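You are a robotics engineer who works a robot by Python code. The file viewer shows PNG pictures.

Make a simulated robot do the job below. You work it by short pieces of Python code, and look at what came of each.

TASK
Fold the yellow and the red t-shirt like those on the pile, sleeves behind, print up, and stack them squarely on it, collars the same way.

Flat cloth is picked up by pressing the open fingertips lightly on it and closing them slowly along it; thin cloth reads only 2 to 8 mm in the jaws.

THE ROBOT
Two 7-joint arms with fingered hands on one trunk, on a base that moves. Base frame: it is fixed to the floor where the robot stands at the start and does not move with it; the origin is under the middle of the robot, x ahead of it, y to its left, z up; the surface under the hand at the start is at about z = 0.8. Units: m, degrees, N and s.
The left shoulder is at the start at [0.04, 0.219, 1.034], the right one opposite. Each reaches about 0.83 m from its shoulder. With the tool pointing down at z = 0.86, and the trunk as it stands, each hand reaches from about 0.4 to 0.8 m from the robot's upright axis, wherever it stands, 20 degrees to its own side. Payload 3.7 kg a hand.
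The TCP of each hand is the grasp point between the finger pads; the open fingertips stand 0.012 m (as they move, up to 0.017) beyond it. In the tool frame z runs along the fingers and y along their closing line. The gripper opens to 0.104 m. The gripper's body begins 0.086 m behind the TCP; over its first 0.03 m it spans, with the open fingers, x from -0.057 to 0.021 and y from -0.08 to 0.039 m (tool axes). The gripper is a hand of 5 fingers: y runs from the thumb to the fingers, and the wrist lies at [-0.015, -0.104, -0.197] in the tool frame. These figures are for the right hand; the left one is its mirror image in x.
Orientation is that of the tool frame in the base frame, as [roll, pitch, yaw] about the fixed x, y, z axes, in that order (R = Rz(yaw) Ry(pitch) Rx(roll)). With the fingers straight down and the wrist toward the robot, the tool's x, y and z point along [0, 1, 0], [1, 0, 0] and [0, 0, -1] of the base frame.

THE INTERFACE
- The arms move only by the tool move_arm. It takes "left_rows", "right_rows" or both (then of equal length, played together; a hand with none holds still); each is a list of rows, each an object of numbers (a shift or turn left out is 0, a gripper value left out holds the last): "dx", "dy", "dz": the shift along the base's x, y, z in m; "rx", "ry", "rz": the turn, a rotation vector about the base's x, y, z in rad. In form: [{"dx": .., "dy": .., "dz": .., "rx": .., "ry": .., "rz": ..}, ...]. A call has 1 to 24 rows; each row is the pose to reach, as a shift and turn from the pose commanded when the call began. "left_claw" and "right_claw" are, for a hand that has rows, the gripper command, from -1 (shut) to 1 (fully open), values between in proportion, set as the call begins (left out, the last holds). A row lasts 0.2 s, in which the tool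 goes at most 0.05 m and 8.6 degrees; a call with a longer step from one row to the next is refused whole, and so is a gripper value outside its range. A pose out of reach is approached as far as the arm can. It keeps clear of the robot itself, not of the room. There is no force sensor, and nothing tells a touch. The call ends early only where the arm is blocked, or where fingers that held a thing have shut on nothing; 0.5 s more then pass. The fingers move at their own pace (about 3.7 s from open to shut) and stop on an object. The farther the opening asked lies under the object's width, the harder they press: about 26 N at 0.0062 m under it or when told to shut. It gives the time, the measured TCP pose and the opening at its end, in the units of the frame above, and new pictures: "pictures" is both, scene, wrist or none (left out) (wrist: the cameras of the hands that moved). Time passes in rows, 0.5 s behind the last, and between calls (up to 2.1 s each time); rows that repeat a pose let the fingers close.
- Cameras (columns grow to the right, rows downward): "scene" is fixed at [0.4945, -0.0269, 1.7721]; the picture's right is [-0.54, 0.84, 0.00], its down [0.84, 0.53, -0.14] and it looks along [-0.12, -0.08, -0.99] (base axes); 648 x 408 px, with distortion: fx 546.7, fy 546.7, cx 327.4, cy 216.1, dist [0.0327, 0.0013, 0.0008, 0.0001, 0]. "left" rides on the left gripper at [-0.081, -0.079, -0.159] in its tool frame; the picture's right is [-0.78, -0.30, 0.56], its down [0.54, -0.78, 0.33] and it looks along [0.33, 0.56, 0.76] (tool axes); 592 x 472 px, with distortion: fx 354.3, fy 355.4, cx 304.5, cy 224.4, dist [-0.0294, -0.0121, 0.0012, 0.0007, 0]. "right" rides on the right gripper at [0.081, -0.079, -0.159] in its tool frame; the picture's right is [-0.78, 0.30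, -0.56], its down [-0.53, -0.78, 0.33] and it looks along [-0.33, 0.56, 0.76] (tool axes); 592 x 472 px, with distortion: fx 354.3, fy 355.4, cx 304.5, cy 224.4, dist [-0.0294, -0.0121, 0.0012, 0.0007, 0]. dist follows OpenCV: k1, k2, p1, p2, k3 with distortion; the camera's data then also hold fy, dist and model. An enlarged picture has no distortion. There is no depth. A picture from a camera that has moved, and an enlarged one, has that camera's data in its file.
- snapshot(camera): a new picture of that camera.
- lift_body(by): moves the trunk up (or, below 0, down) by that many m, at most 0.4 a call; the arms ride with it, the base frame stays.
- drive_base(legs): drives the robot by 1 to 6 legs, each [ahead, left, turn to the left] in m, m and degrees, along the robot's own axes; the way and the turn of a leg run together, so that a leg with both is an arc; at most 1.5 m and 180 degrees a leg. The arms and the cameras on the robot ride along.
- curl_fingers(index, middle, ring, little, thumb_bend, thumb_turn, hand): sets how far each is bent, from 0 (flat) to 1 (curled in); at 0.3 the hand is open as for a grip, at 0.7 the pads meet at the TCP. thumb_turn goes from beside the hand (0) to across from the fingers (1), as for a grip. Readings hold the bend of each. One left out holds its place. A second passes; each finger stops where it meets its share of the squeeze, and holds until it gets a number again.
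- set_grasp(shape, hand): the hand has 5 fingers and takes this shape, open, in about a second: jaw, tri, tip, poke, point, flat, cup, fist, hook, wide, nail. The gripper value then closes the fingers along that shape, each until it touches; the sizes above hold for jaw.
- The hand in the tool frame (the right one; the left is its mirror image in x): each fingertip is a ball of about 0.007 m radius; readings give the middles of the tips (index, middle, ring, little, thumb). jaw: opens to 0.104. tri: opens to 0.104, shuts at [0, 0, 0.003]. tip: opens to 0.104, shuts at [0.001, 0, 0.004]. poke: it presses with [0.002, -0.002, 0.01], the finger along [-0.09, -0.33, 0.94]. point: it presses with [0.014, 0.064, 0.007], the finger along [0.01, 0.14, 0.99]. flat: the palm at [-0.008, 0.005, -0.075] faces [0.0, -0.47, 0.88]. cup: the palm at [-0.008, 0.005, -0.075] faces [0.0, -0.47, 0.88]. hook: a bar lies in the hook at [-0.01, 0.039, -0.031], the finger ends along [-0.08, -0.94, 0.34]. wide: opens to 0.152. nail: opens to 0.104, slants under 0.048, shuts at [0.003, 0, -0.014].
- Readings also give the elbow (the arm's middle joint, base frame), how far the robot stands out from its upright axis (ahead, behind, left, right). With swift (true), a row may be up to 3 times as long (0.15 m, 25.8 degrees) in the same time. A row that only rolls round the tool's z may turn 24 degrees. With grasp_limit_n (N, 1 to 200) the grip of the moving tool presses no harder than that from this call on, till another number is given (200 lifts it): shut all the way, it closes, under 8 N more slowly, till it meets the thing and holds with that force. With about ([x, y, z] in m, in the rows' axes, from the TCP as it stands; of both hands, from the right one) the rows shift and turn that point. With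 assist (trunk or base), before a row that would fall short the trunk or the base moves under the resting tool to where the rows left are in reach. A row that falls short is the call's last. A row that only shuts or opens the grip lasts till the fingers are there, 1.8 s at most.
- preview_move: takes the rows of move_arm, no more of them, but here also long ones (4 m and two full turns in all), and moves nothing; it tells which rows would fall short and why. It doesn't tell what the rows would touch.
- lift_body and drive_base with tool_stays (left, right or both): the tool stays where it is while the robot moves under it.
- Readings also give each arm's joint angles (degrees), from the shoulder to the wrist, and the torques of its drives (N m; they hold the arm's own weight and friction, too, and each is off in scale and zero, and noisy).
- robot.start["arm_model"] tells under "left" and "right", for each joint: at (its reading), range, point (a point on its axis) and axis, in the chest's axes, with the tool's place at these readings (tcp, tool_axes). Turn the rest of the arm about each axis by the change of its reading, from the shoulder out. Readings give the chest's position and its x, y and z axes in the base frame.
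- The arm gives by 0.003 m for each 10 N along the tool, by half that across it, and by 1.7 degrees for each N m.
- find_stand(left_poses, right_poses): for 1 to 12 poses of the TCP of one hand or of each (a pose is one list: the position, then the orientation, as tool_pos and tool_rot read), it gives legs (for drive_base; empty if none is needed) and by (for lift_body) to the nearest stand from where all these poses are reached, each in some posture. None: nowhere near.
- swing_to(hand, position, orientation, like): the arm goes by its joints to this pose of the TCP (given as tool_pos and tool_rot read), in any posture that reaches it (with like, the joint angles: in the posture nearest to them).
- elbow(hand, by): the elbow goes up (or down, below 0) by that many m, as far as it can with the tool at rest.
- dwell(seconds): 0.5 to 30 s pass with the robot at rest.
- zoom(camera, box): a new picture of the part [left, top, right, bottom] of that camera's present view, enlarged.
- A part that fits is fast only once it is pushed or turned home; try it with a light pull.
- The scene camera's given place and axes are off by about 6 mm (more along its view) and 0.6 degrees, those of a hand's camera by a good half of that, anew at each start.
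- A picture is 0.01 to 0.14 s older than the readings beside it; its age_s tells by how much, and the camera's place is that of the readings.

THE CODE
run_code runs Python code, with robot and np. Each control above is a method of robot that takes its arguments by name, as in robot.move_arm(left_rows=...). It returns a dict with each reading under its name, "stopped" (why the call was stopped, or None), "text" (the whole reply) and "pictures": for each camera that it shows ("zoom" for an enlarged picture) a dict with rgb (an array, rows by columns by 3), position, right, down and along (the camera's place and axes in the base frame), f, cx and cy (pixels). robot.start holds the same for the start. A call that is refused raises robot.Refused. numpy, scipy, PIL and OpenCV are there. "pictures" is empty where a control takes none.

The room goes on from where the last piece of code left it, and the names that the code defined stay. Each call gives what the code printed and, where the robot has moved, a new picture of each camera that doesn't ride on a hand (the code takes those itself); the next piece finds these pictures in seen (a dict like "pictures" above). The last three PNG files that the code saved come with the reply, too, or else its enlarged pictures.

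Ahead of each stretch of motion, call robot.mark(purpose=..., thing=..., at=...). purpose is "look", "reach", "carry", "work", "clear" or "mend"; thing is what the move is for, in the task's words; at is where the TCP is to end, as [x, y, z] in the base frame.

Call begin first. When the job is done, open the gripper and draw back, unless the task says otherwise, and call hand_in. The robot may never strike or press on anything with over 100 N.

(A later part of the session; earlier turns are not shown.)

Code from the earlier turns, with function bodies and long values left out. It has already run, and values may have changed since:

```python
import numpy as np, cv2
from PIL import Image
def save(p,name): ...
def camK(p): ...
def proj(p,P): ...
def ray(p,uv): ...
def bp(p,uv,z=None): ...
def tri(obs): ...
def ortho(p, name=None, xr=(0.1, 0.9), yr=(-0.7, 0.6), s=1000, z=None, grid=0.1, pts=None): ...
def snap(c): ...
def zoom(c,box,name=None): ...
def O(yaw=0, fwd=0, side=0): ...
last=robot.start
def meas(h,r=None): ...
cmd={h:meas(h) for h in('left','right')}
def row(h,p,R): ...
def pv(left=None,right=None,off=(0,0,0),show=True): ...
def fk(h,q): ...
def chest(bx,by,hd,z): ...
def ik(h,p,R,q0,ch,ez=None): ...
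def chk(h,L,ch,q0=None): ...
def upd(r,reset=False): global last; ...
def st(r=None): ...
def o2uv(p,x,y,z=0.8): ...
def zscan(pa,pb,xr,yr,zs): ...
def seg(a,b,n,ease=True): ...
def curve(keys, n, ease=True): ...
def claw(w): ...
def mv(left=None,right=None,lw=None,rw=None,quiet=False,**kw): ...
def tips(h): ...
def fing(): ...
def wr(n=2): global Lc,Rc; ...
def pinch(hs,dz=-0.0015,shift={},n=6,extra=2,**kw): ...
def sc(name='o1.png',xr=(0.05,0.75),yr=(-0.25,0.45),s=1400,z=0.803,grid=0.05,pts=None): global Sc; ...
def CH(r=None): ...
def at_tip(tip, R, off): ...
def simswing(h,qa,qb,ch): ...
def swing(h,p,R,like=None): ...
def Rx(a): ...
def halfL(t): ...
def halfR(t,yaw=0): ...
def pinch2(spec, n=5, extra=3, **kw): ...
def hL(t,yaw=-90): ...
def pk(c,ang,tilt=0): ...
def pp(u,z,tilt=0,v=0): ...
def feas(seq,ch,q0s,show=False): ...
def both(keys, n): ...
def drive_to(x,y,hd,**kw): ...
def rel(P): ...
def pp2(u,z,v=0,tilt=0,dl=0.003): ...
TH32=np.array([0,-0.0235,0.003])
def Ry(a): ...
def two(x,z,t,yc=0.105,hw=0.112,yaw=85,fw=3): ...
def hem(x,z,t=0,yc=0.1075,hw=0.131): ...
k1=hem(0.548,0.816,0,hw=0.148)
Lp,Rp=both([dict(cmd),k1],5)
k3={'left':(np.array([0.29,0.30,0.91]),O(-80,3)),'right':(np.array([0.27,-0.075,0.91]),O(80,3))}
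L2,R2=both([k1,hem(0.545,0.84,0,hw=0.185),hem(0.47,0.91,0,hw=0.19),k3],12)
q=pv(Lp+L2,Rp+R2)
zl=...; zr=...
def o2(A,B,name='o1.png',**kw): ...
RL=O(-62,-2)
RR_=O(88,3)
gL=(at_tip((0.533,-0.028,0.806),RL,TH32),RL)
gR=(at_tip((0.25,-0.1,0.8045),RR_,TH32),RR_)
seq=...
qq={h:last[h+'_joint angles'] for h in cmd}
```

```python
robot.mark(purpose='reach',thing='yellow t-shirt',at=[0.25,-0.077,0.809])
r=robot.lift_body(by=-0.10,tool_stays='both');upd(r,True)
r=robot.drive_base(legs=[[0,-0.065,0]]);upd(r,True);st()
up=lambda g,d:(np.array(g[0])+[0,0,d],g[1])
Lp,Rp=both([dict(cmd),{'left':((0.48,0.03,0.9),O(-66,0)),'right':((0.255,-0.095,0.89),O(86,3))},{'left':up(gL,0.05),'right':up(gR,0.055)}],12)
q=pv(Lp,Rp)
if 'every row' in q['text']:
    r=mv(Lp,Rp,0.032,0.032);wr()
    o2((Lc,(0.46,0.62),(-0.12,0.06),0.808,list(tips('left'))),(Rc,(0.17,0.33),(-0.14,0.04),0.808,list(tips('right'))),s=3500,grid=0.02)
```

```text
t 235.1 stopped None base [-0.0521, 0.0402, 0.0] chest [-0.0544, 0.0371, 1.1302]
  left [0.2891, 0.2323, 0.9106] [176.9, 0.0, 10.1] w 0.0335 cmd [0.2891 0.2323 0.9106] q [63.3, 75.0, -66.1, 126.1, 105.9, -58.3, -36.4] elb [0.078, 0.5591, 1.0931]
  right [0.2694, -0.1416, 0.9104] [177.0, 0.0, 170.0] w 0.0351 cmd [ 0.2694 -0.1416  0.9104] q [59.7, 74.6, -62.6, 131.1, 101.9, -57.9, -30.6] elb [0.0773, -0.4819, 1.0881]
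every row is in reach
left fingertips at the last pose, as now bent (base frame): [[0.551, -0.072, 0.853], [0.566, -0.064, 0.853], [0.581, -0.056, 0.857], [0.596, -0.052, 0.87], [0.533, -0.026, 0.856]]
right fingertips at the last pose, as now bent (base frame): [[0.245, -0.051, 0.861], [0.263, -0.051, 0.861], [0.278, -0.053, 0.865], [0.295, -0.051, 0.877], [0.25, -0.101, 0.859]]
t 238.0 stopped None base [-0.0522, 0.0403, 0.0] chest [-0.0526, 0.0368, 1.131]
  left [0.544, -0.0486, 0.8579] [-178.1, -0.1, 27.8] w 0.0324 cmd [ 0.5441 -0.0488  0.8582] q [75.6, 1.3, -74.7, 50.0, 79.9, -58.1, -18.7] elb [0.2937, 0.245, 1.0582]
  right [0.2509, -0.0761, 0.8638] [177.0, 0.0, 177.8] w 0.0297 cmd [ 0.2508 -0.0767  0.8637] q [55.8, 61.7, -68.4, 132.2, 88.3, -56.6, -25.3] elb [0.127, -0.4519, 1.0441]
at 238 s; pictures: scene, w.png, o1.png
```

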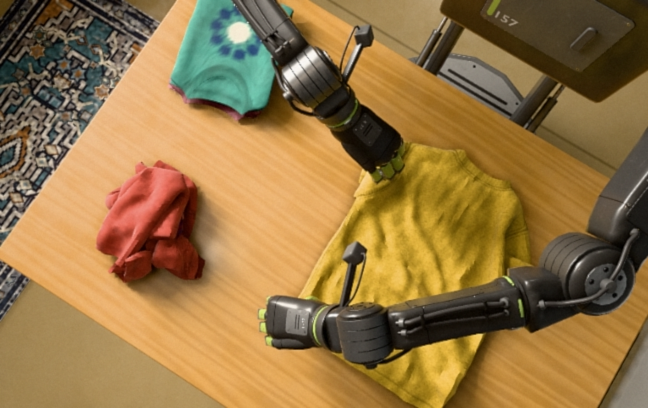

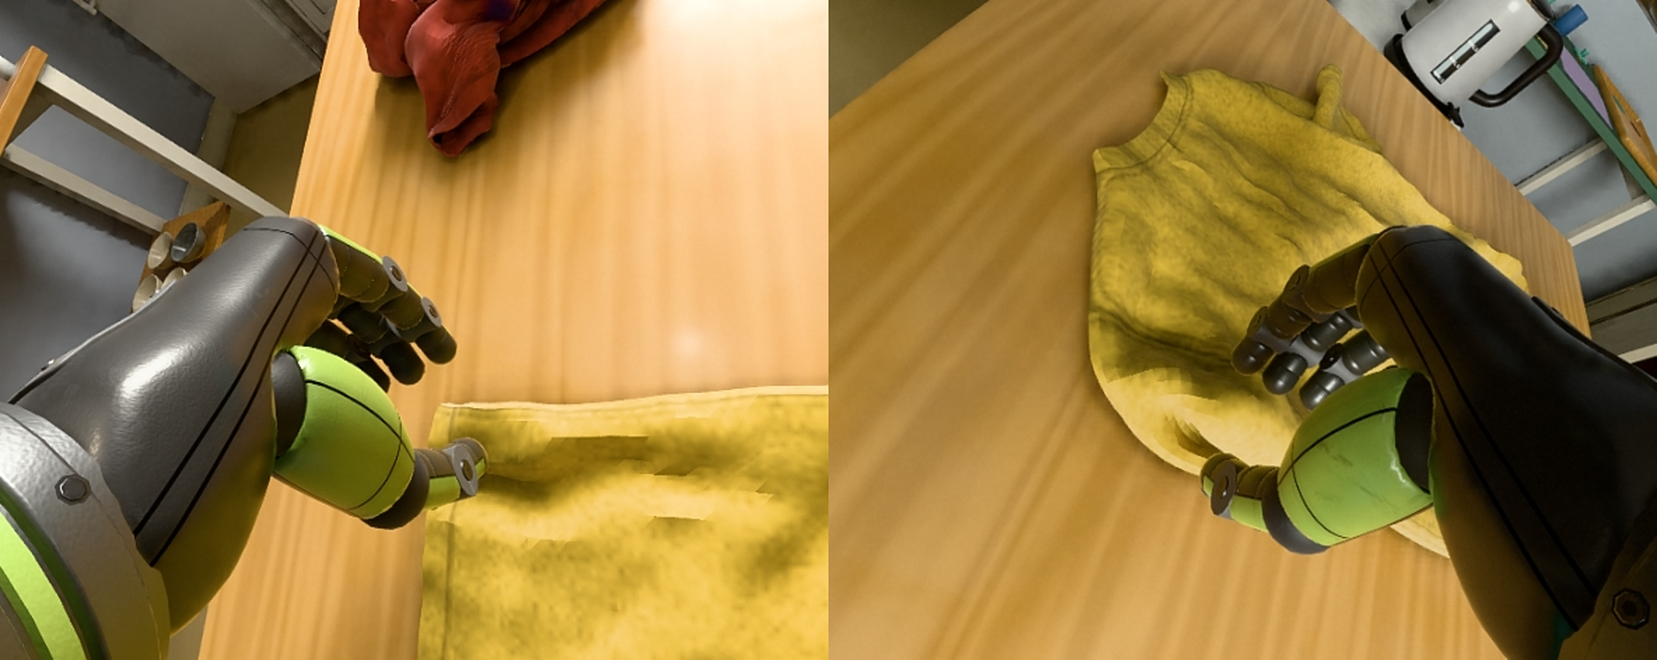

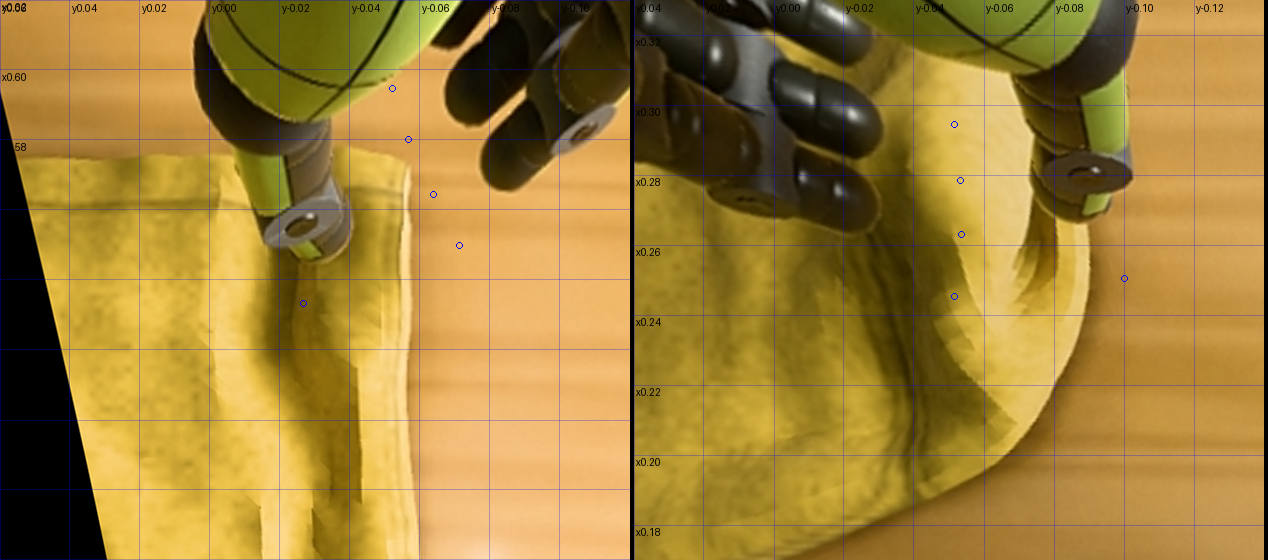

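```python
gL=(gL[0]+[0.001,-0.002,-0.001],gL[1])
r=mv(seg(cmd['left'],gL,5),seg(cmd['right'],gR,5))
robot.mark(purpose='work',thing='yellow t-shirt',at=[0.25,0.064,0.83])
r=pinch2({'left':(-0.001,-0.014),'right':(-0.0005,0.013)},n=5,extra=2);fing()
Lp,Rp=both([dict(cmd),{'left':((0.542,-0.025,0.828),Rx(-5)*RL),'right':((0.25,-0.045,0.845),Rx(-8)*RR_)},{'left':((0.542,0.003,0.843),Rx(-15)*RL),'right':((0.25,0.003,0.866),Rx(-20)*RR_)}],6)
r=mv(Lp,Rp);wr()
```

```text
t 239.5 stopped None base [-0.0521, 0.0403, 0.0] chest [-0.0535, 0.0368, 1.1312]
  left [0.5449, -0.051, 0.8081] [-178.2, -0.2, 27.7] w 0.0324 cmd [ 0.5451 -0.0508  0.8072] q [71.0, -1.2, -74.6, 44.2, 78.8, -53.8, -23.5] elb [0.286, 0.2311, 1.0341]
  right [0.2508, -0.0762, 0.8103] [176.8, 0.1, 177.9] w 0.03 cmd [ 0.2508 -0.0767  0.8087] q [49.2, 60.5, -71.8, 128.1, 82.4, -51.3, -29.9] elb [0.12, -0.448, 1.0239]
t 241.4 stopped None base [-0.0522, 0.0403, 0.0] chest [-0.0541, 0.037, 1.1301]
  left [0.5388, -0.0391, 0.8081] [-178.2, -0.2, 27.7] w 0.0 cmd [ 0.5385 -0.0385  0.8062] q [71.5, 2.5, -77.4, 49.5, 80.3, -53.0, -20.9] elb [0.2881, 0.2511, 1.034]
  right [0.251, -0.0632, 0.8103] [176.8, 0.2, 177.9] w 0.0 cmd [ 0.2513 -0.0637  0.8082] q [49.7, 58.0, -72.1, 128.1, 80.2, -52.0, -26.9] elb [0.1292, -0.4398, 1.0161]
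left bend [0.69, 0.71, 0.72, 0.72, 0.7, 1.0] 
 tool [[-0.0086, 0.0047, 0.0052], [0.0113, 0.003, 0.0051], [0.0285, 0.0003, -0.0004], [0.0427, 0.0018, -0.0116], [-0.0004, -0.0089, 0.0034]] 
 tq [22.82, -2.08, 3.06, 0.88, 0.02, 0.27, 0.0]
right bend [0.69, 0.71, 0.72, 0.72, 0.7, 1.0] 
 tool [[0.006, 0.004, 0.0046], [-0.0099, 0.0028, 0.0034], [-0.0278, -0.0003, 0.0008], [-0.0429, 0.0019, -0.0112], [-0.0002, -0.0086, 0.0035]] 
 tq [7.96, 2.72, 3.22, 1.43, -0.03, 0.02, -0.07]
t 243.8 stopped None base [-0.0522, 0.0403, 0.0] chest [-0.0523, 0.0378, 1.1311]
  left [0.5425, 0.004, 0.8422] [168.7, 6.8, 27.1] w 0.0 cmd [0.542 0.003 0.843] q [66.2, 15.1, -67.1, 60.7, 89.7, -50.4, -29.0] elb [0.2731, 0.3218, 1.013]
  right [0.2502, 0.0037, 0.8656] [-163.0, 1.0, 178.3] w 0.0 cmd [0.25  0.003 0.866] q [68.3, 30.8, -77.3, 126.4, 73.3, -82.0, 3.5] elb [0.249, -0.3271, 1.031]
at 244 s; pictures: scene, w.png
```

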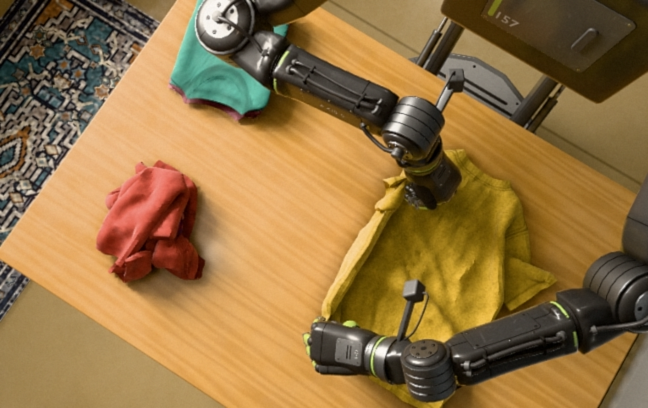

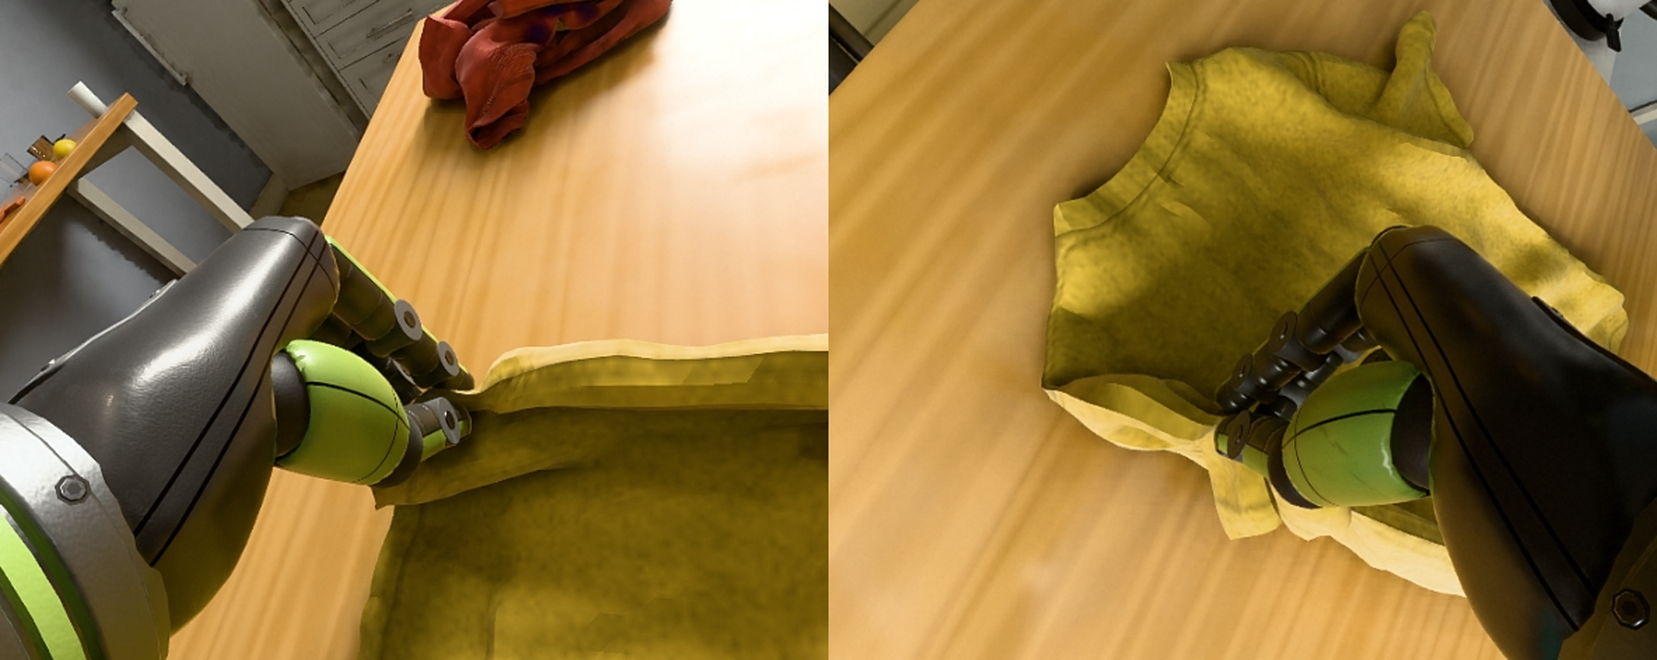

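```python
Lp,Rp=both([dict(cmd),{'left':((0.545,0.03,0.842),Rx(-28)*RL),'right':((0.247,0.045,0.858),Rx(-36)*RR_)},{'left':((0.547,0.048,0.833),Rx(-38)*RL),'right':((0.245,0.07,0.838),Rx(-50)*RR_)}],7)
q=pv(Lp,Rp)
if 'every row' in q['text']:
    r=mv(Lp,Rp);wr();sc(z=0.808,xr=(0.05,0.65),yr=(-0.2,0.4),s=1600)
```

```text
every row is in reach
left fingertips at the last pose, as now bent (base frame): [[0.543, 0.04, 0.833], [0.56, 0.05, 0.827], [0.572, 0.059, 0.825], [0.587, 0.07, 0.831], [0.545, 0.053, 0.826]]
right fingertips at the last pose, as now bent (base frame): [[0.239, 0.071, 0.83], [0.255, 0.071, 0.835], [0.273, 0.07, 0.839], [0.288, 0.08, 0.846], [0.245, 0.062, 0.841]]
t 246.4 stopped None base [-0.0521, 0.0403, 0.0] chest [-0.0523, 0.0391, 1.131]
  left [0.5478, 0.049, 0.8327] [147.3, 16.9, 22.6] w 0.0 cmd [0.547 0.048 0.833] q [52.7, 17.9, -47.2, 52.9, 112.0, -53.6, -59.1] elb [0.2369, 0.3409, 0.957]
  right [0.2448, 0.0709, 0.8372] [-133.1, 1.7, 178.8] w 0.0 cmd [0.245 0.07  0.838] q [74.4, -2.3, -91.2, 98.8, 74.8, -101.9, 12.3] elb [0.2891, -0.1491, 1.046]
at 246 s; pictures: scene, w.png, o1.png
```

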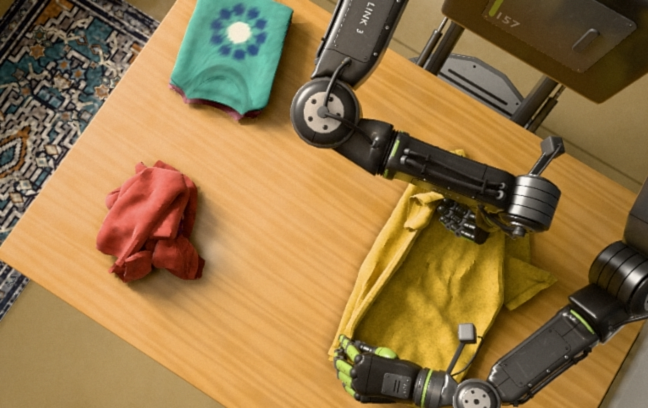

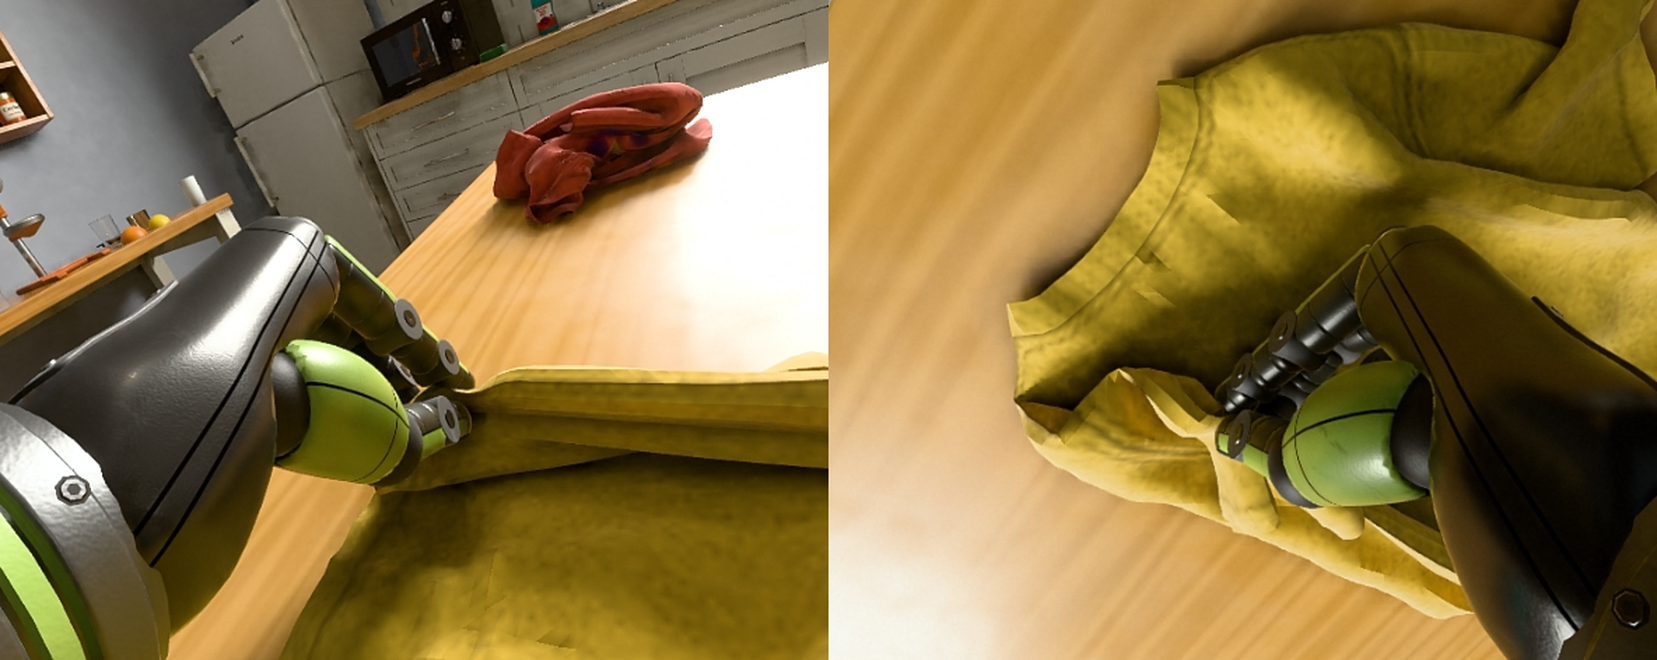

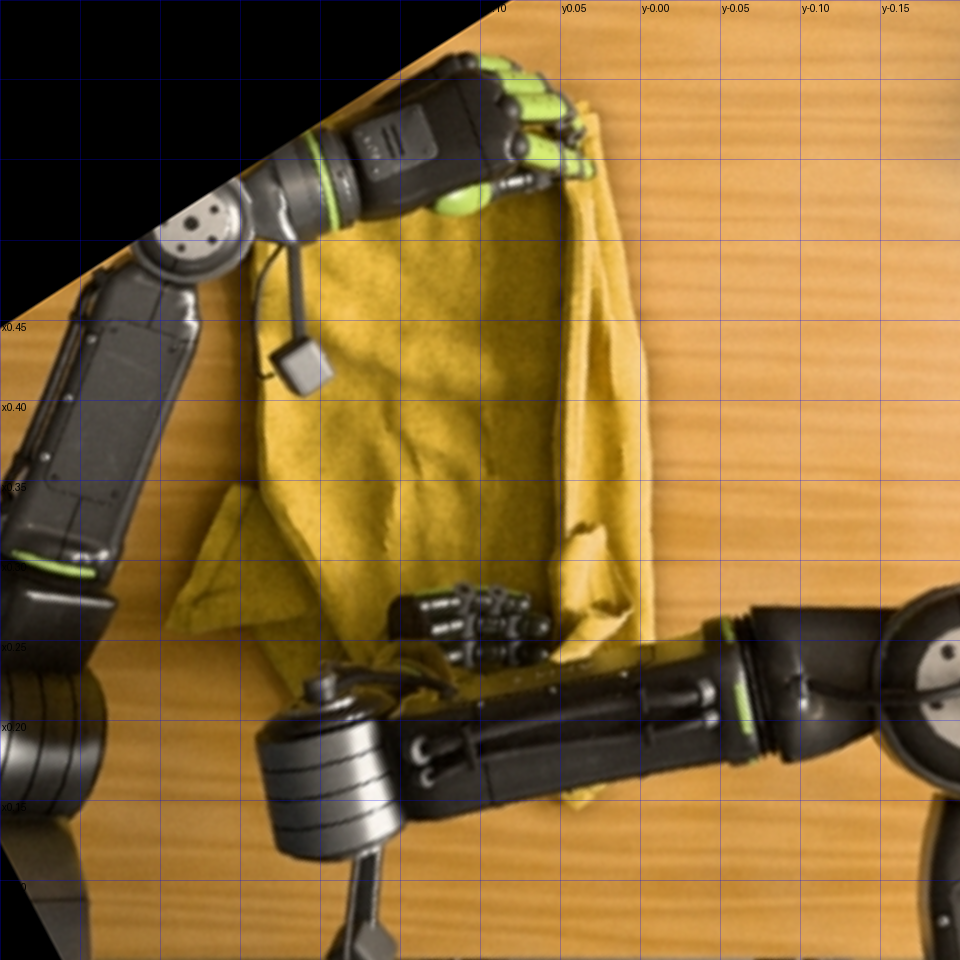

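```python
k1={'left':(np.array([0.547,0.032,0.826]),Rx(-40)*RL),'right':(np.array([0.245,0.082,0.828]),Rx(-52)*RR_)}
Lp,Rp=both([dict(cmd),k1],4)
r=mv(Lp,Rp,quiet=True)
robot.mark(purpose='clear',thing='yellow t-shirt',at=[0.25,0.16,0.9])
k2={'left':(np.array([0.547,0.04,0.832]),Rx(-40)*RL),'right':(np.array([0.245,0.088,0.832]),Rx(-52)*RR_)}
Lp,Rp=both([k1,k2],4)
L2,R2=both([k2,{'left':(np.array([0.547,0.075,0.842]),Rx(-34)*RL),'right':(np.array([0.245,0.115,0.845]),Rx(-42)*RR_)},{'left':(np.array([0.53,0.14,0.90]),Rx(-10)*O(-70)),'right':(np.array([0.27,0.13,0.905]),Rx(-12)*RR_)}],8)
q=pv(Lp+L2,Rp+R2)
if 'every row' in q['text']:
    r=mv(Lp+L2,Rp+R2,0.032,0.032);wr();sc(z=0.808,xr=(0.05,0.65),yr=(-0.2,0.4),s=1600)
```

```text
every row is in reach
left fingertips at the last pose, as now bent (base frame): [[0.526, 0.133, 0.896], [0.543, 0.143, 0.895], [0.557, 0.15, 0.898], [0.572, 0.155, 0.909], [0.528, 0.148, 0.895]]
right fingertips at the last pose, as now bent (base frame): [[0.264, 0.135, 0.899], [0.28, 0.132, 0.902], [0.298, 0.129, 0.905], [0.313, 0.133, 0.916], [0.27, 0.122, 0.902]]
t 250.5 stopped None base [-0.0522, 0.0403, 0.0] chest [-0.0522, 0.0389, 1.1311]
  left [0.5311, 0.1415, 0.8996] [170.6, 3.5, 19.9] w 0.0313 cmd [0.53 0.14 0.9 ] q [67.7, 31.4, -59.0, 69.4, 97.9, -66.0, -42.3] elb [0.2481, 0.4079, 1.0349]
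  right [0.2702, 0.1311, 0.9041] [-171.1, 0.5, 178.2] w 0.0316 cmd [0.27  0.13  0.905] q [73.6, 11.9, -76.8, 111.2, 73.8, -76.7, 7.5] elb [0.2881, -0.2282, 1.0479]
at 250 s; pictures: scene, w.png, o1.png
```

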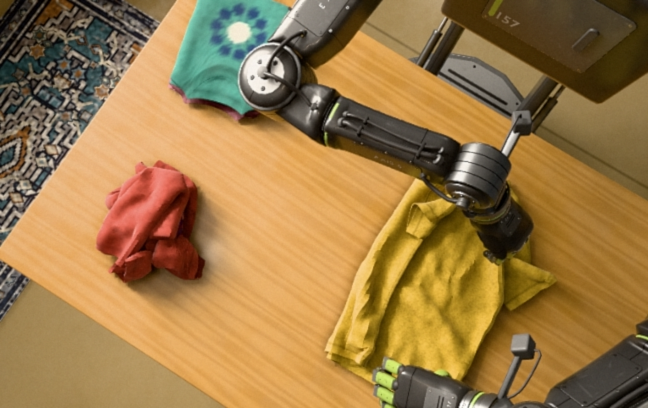

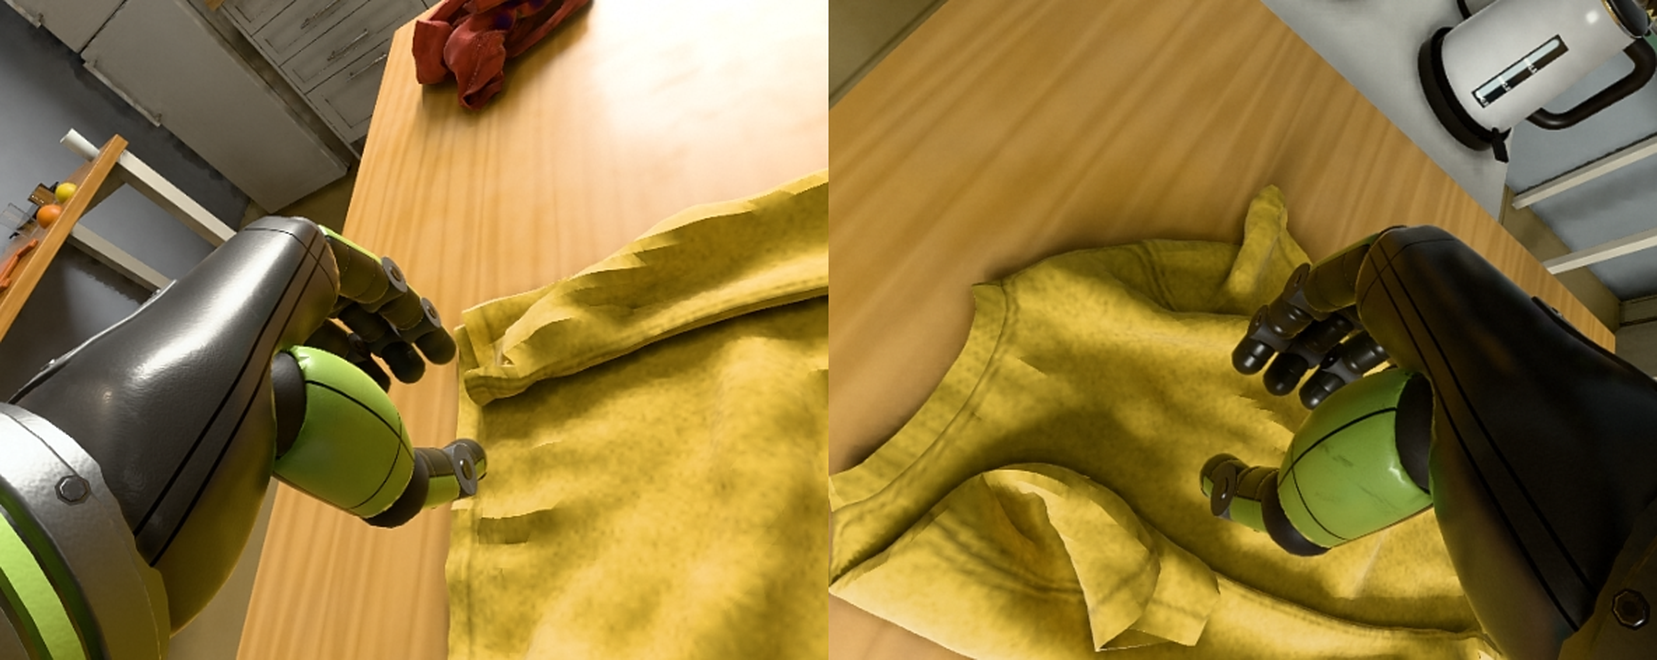

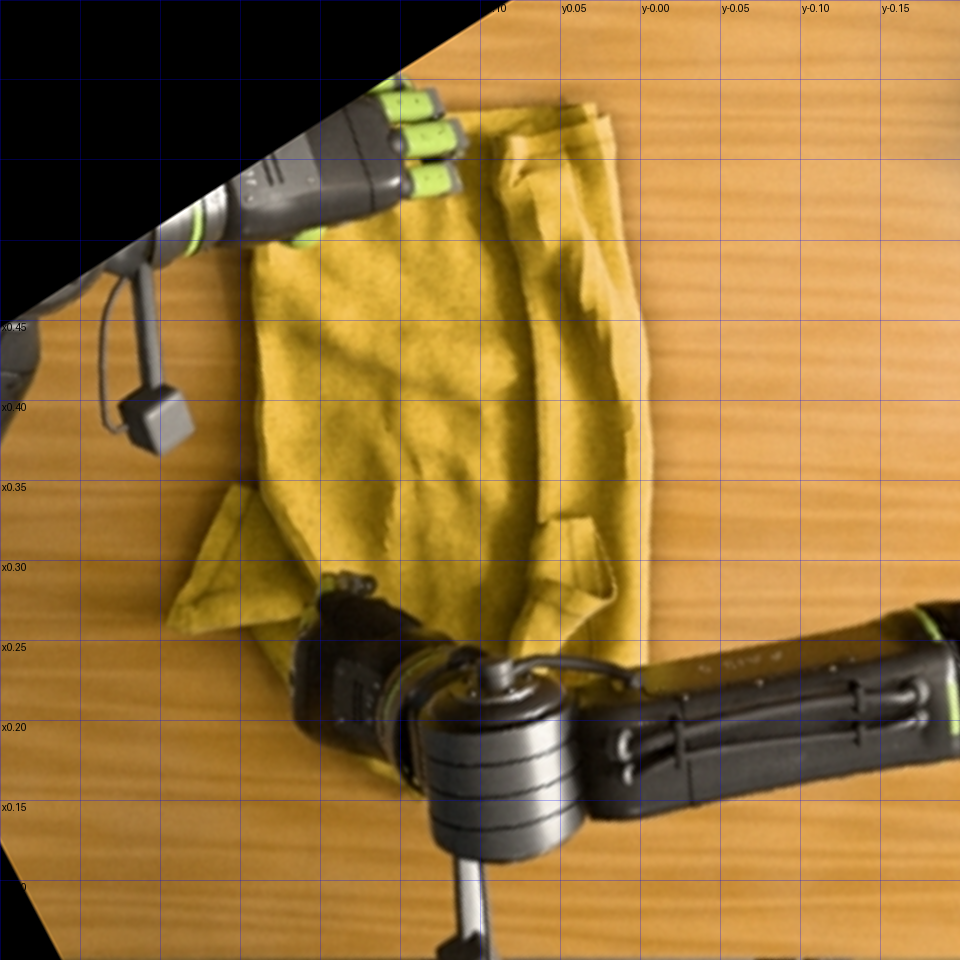

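```python
robot.mark(purpose='reach',thing='yellow t-shirt',at=[0.283,0.29,0.809])
r=robot.drive_base(legs=[[0,0.115,0]]);upd(r,True);st()
RL=O(-95,3);RR_=O(62,-2)
gL=(at_tip((0.286,0.312,0.8045),RL,TH32),RL);gR=(at_tip((0.535,0.22,0.806),RR_,TH32),RR_)
Lp,Rp=both([dict(cmd),{'left':((0.44,0.35,0.92),O(-82,0)),'right':((0.36,0.15,0.92),O(76,0))},{'left':((0.32,0.335,0.90),O(-92,2)),'right':((0.50,0.18,0.90),O(66,-1))},{'left':up(gL,0.055),'right':up(gR,0.05)}],13)
q=pv(Lp,Rp)
if 'every row' in q['text']:
    r=mv(Lp,Rp,0.032,0.032);wr()
    o2((Lc,(0.19,0.36),(0.17,0.35),0.808,list(tips('left'))),(Rc,(0.46,0.63),(0.14,0.32),0.808,list(tips('right'))),s=3500,grid=0.02)
```

```text
t 252.3 stopped None base [-0.0542, 0.1527, 0.2] chest [-0.0526, 0.1535, 1.1313]
  left [0.5307, 0.2556, 0.8994] [170.5, 3.4, 20.0] w 0.0313 cmd [0.5307 0.2556 0.8994] q [67.6, 31.5, -59.0, 69.6, 97.8, -65.9, -42.2] elb [0.2469, 0.5221, 1.0349]
  right [0.2702, 0.2453, 0.9044] [-170.9, 0.5, 178.2] w 0.0316 cmd [0.2702 0.2453 0.9044] q [73.7, 11.9, -76.8, 111.1, 73.9, -76.9, 7.5] elb [0.2879, -0.1131, 1.0478]
every row is in reach
left fingertips at the last pose, as now bent (base frame): [[0.275, 0.266, 0.861], [0.292, 0.263, 0.861], [0.308, 0.263, 0.865], [0.324, 0.261, 0.877], [0.286, 0.312, 0.859]]
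right fingertips at the last pose, as now bent (base frame): [[0.551, 0.264, 0.854], [0.566, 0.256, 0.854], [0.581, 0.249, 0.858], [0.596, 0.244, 0.871], [0.534, 0.22, 0.856]]
t 255.5 stopped None base [-0.0542, 0.1526, 0.2] chest [-0.053, 0.1535, 1.1318]
  left [0.2834, 0.2884, 0.864] [176.9, 0.0, -5.0] w 0.0313 cmd [0.284  0.2888 0.8637] q [51.3, 58.8, -59.3, 122.0, 97.7, -65.7, -42.3] elb [0.1309, 0.6331, 1.028]
  right [0.546, 0.2407, 0.8576] [-178.1, 0.1, 152.2] w 0.0316 cmd [0.5461 0.2408 0.8582] q [73.8, -0.1, -69.8, 48.5, 75.8, -60.1, -20.1] elb [0.2909, -0.0481, 1.0499]
at 256 s; pictures: scene, w.png, o1.png
```

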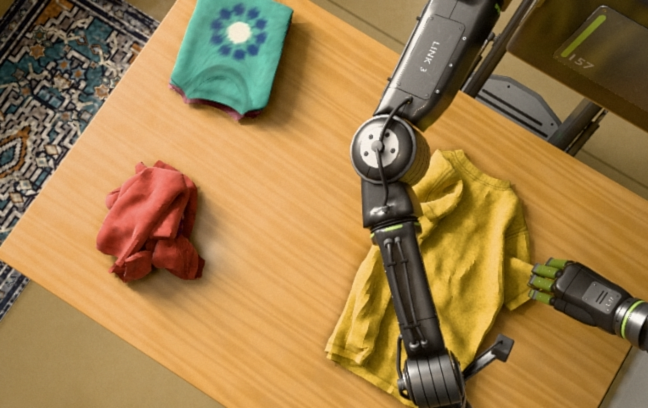

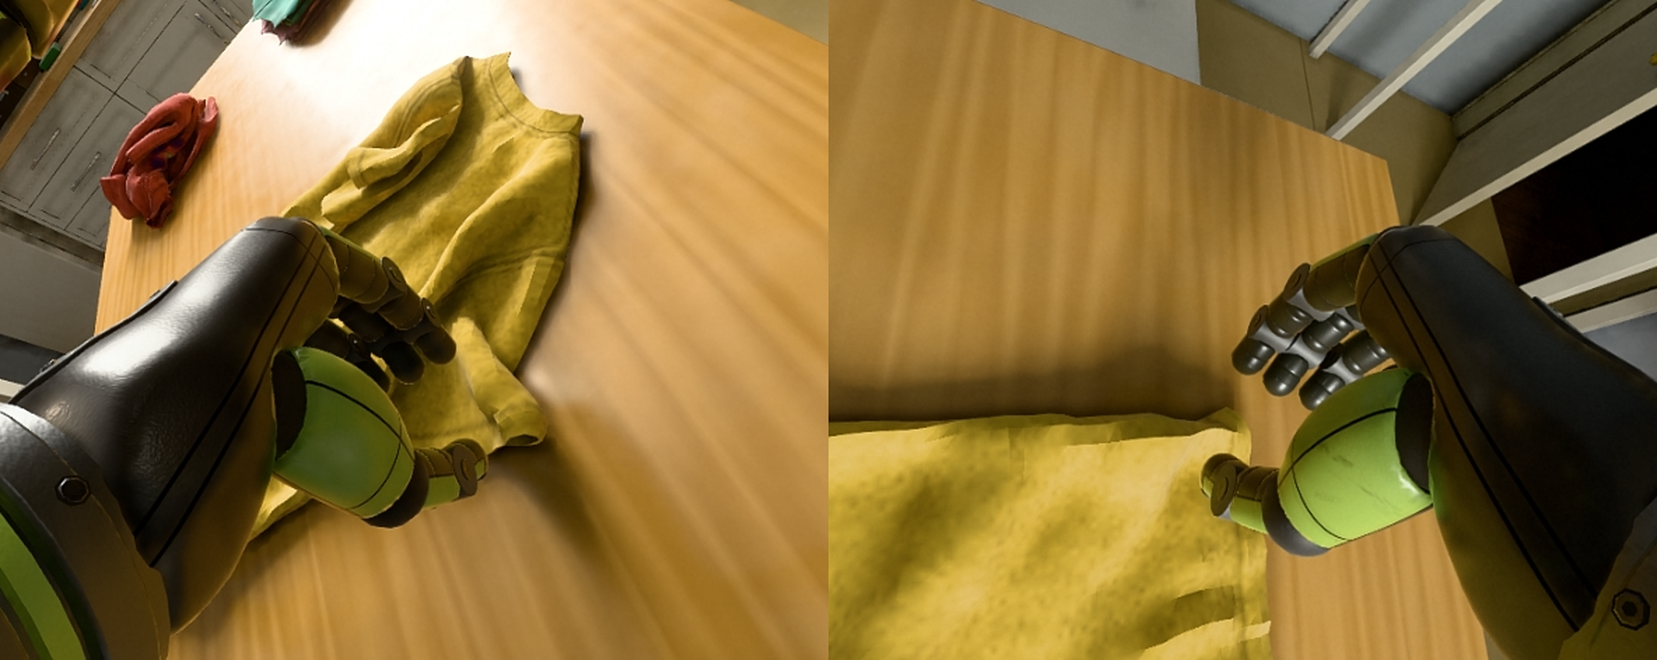

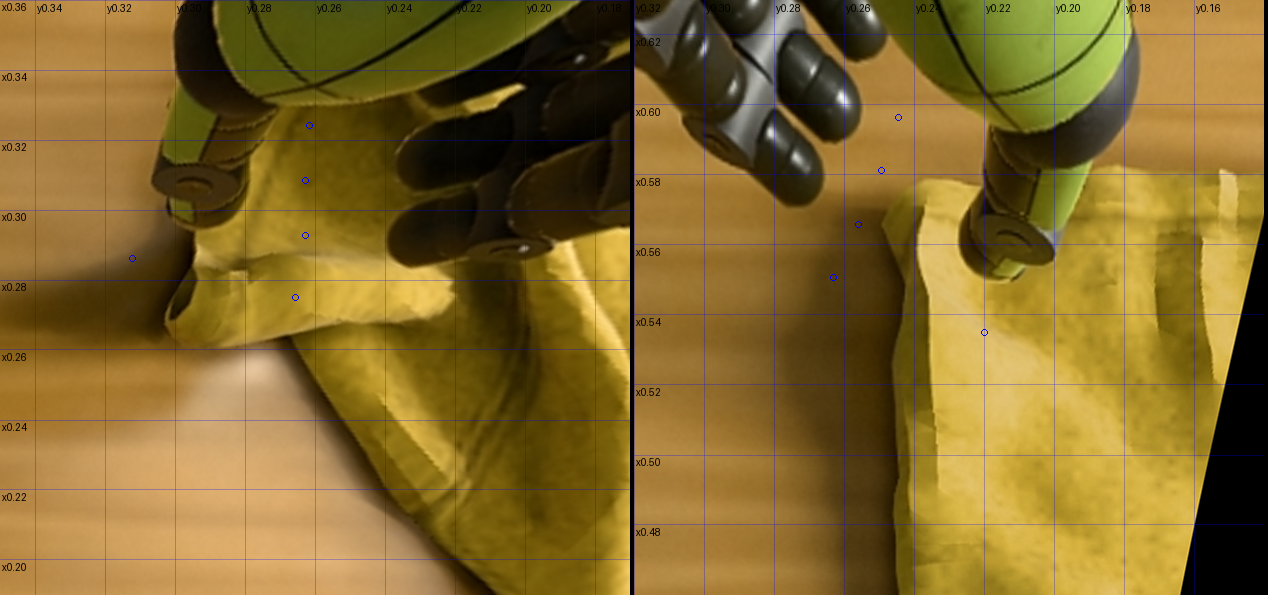

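```python
gL=(at_tip((0.29,0.305,0.804),RL,TH32),RL);gR=(at_tip((0.536,0.217,0.8055),RR_,TH32),RR_)
r=mv(seg(cmd['left'],gL,5),seg(cmd['right'],gR,5))
robot.mark(purpose='work',thing='yellow t-shirt',at=[0.26,0.075,0.835])
r=pinch2({'left':(-0.001,0.012),'right':(-0.001,-0.014)},n=5,extra=2);fing()
Lp,Rp=both([dict(cmd),{'left':((0.27,0.29,0.835),RL),'right':((0.541,0.226,0.815),RR_)},{'left':((0.262,0.27,0.885),Rx(6)*O(-90,3)),'right':((0.543,0.213,0.83),Rx(6)*RR_)},{'left':((0.26,0.19,0.92),Rx(20)*O(-88,3)),'right':((0.545,0.192,0.838),Rx(16)*RR_)}],9)
r=mv(Lp,Rp);wr();sc(z=0.808,xr=(0.05,0.65),yr=(-0.2,0.4),s=1600)
```

```text
t 257.0 stopped None base [-0.0542, 0.1526, 0.2] chest [-0.0531, 0.1534, 1.131]
  left [0.2873, 0.2811, 0.8094] [176.9, 0.0, -5.1] w 0.0313 cmd [0.288  0.2818 0.8082] q [47.2, 56.3, -64.0, 117.4, 93.0, -60.5, -46.8] elb [0.131, 0.625, 1.0079]
  right [0.5466, 0.2381, 0.8078] [-178.0, 0.1, 151.8] w 0.0316 cmd [0.5471 0.2378 0.8077] q [70.7, -1.1, -73.4, 44.1, 77.8, -54.4, -23.4] elb [0.2859, -0.0418, 1.032]
t 258.8 stopped None base [-0.0542, 0.1526, 0.2] chest [-0.0536, 0.1531, 1.131]
  left [0.2871, 0.2686, 0.8097] [176.8, -0.1, -5.0] w 0.0 cmd [0.2869 0.2698 0.8072] q [47.6, 54.4, -64.5, 117.6, 91.2, -60.5, -44.5] elb [0.1381, 0.6179, 1.003]
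  right [0.5407, 0.2251, 0.8081] [-178.0, 0.1, 151.8] w 0.0 cmd [0.5405 0.2255 0.8067] q [70.0, 2.3, -73.6, 49.4, 76.8, -54.8, -21.2] elb [0.285, -0.0609, 1.028]
left bend [0.69, 0.71, 0.72, 0.72, 0.7, 1.0] 
 tool [[-0.0093, 0.0038, 0.0045], [0.0115, 0.0032, 0.0047], [0.0271, 0.0012, 0.0], [0.0427, 0.0007, -0.0121], [0.0006, -0.0047, 0.0026]] 
 tq [12.47, 4.23, 3.69, 1.39, 0.03, 0.01, 0.0]
right bend [0.7, 0.71, 0.72, 0.72, 0.7, 1.0] 
 tool [[0.0073, 0.0037, 0.0034], [-0.0115, 0.0029, 0.0056], [-0.0278, 0.0001, -0.0001], [-0.0423, 0.0029, -0.012], [0.0016, -0.0097, 0.0035]] 
 tq [16.24, -1.97, 3.19, 2.3, -0.02, 0.36, -0.08]
t 262.0 stopped None base [-0.0542, 0.1526, 0.2] chest [-0.0522, 0.1524, 1.1311]
  left [0.2598, 0.1897, 0.92] [-163.1, -0.8, 2.0] w 0.0 cmd [0.26 0.19 0.92] q [72.8, 29.9, -70.0, 125.6, 81.7, -87.6, 3.7] elb [0.258, 0.5131, 1.0541]
  right [0.5446, 0.1913, 0.8383] [168.0, -7.2, 152.6] w 0.0 cmd [0.545 0.192 0.838] q [64.0, 13.3, -62.9, 59.2, 87.0, -51.6, -30.1] elb [0.2699, -0.1229, 1.0029]
at 262 s; pictures: scene, w.png, o1.png
```

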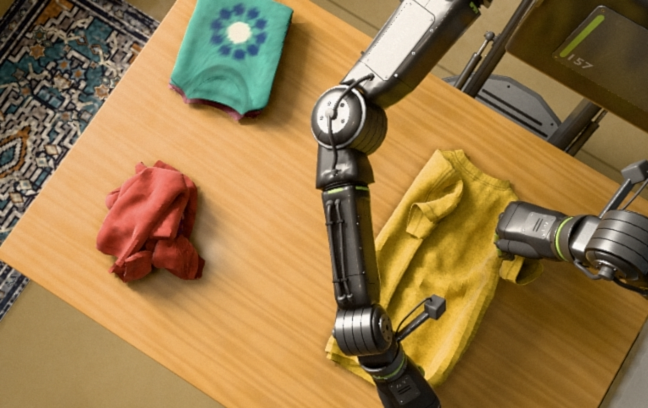

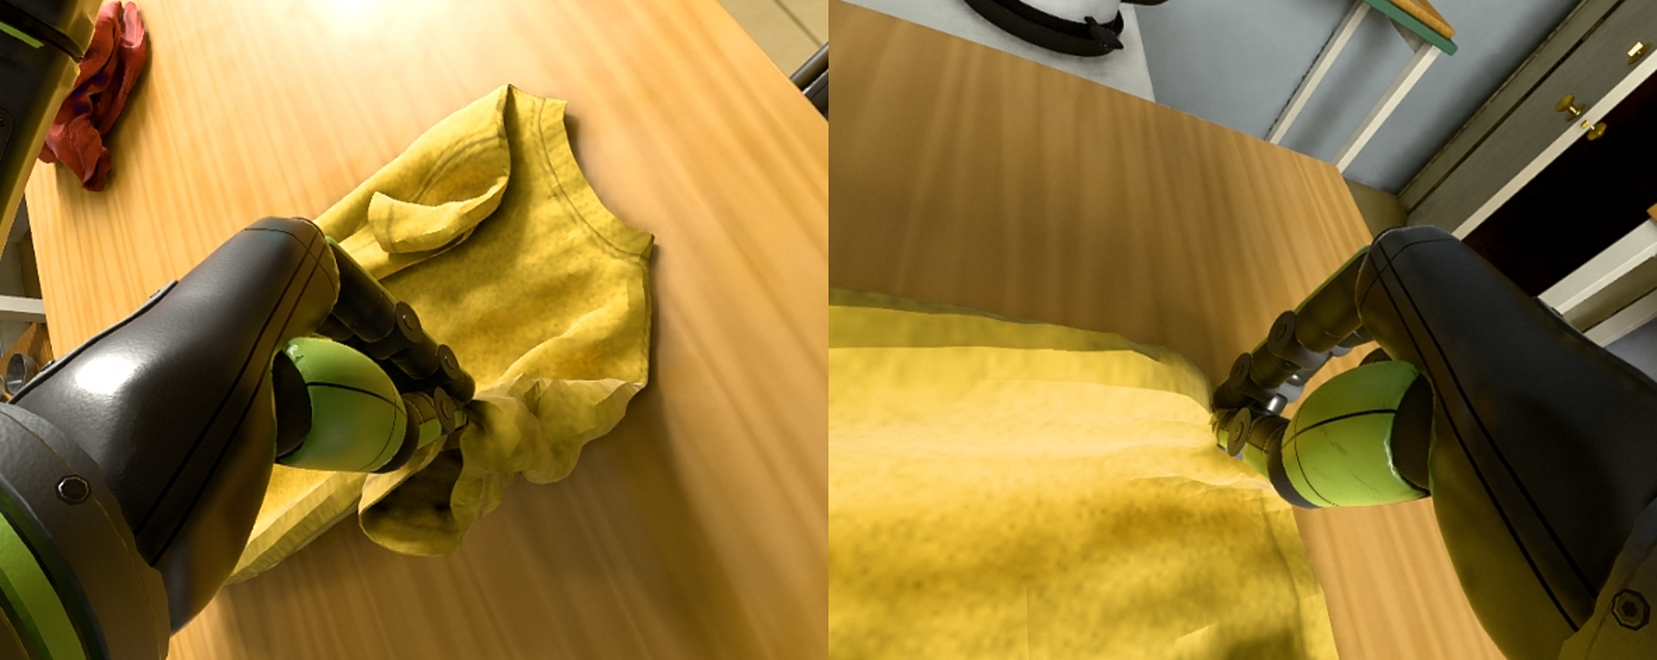

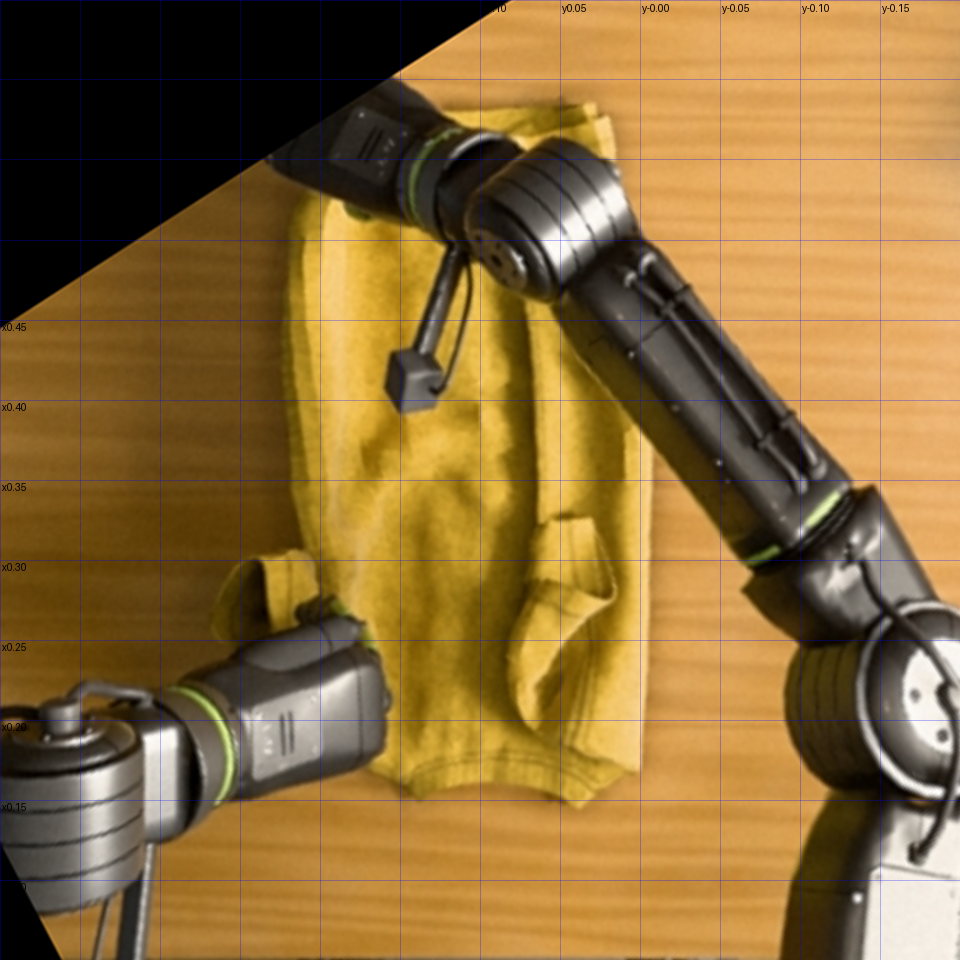

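```python
Lp,Rp=both([dict(cmd),{'left':((0.258,0.125,0.895),Rx(36)*O(-88,3)),'right':((0.546,0.172,0.84),Rx(28)*RR_)},{'left':((0.256,0.078,0.848),Rx(48)*O(-88,3)),'right':((0.547,0.152,0.832),Rx(38)*RR_)}],8)
q=pv(Lp,Rp)
if 'every row' in q['text']:
    r=mv(Lp,Rp);wr();sc(z=0.808,xr=(0.05,0.65),yr=(-0.2,0.4),s=1600)
```

```text
every row is in reach
left fingertips at the last pose, as now bent (base frame): [[0.249, 0.078, 0.843], [0.265, 0.079, 0.842], [0.283, 0.078, 0.849], [0.299, 0.07, 0.857], [0.256, 0.083, 0.849]]
right fingertips at the last pose, as now bent (base frame): [[0.542, 0.16, 0.832], [0.554, 0.154, 0.828], [0.57, 0.142, 0.824], [0.586, 0.13, 0.831], [0.543, 0.15, 0.827]]
t 264.9 stopped None base [-0.0542, 0.1526, 0.2] chest [-0.0525, 0.1507, 1.1301]
  left [0.2558, 0.0766, 0.8478] [-135.1, -1.3, 1.5] w 0.0 cmd [0.256 0.078 0.848] q [78.9, -8.4, -92.3, 90.1, 78.9, -97.4, 10.2] elb [0.29, 0.3049, 1.0701]
  right [0.5466, 0.1514, 0.8323] [147.4, -16.7, 157.0] w 0.0 cmd [0.547 0.152 0.832] q [51.5, 16.4, -44.7, 54.1, 107.9, -53.4, -57.2] elb [0.235, -0.143, 0.9501]
at 265 s; pictures: scene, w.png, o1.png
```

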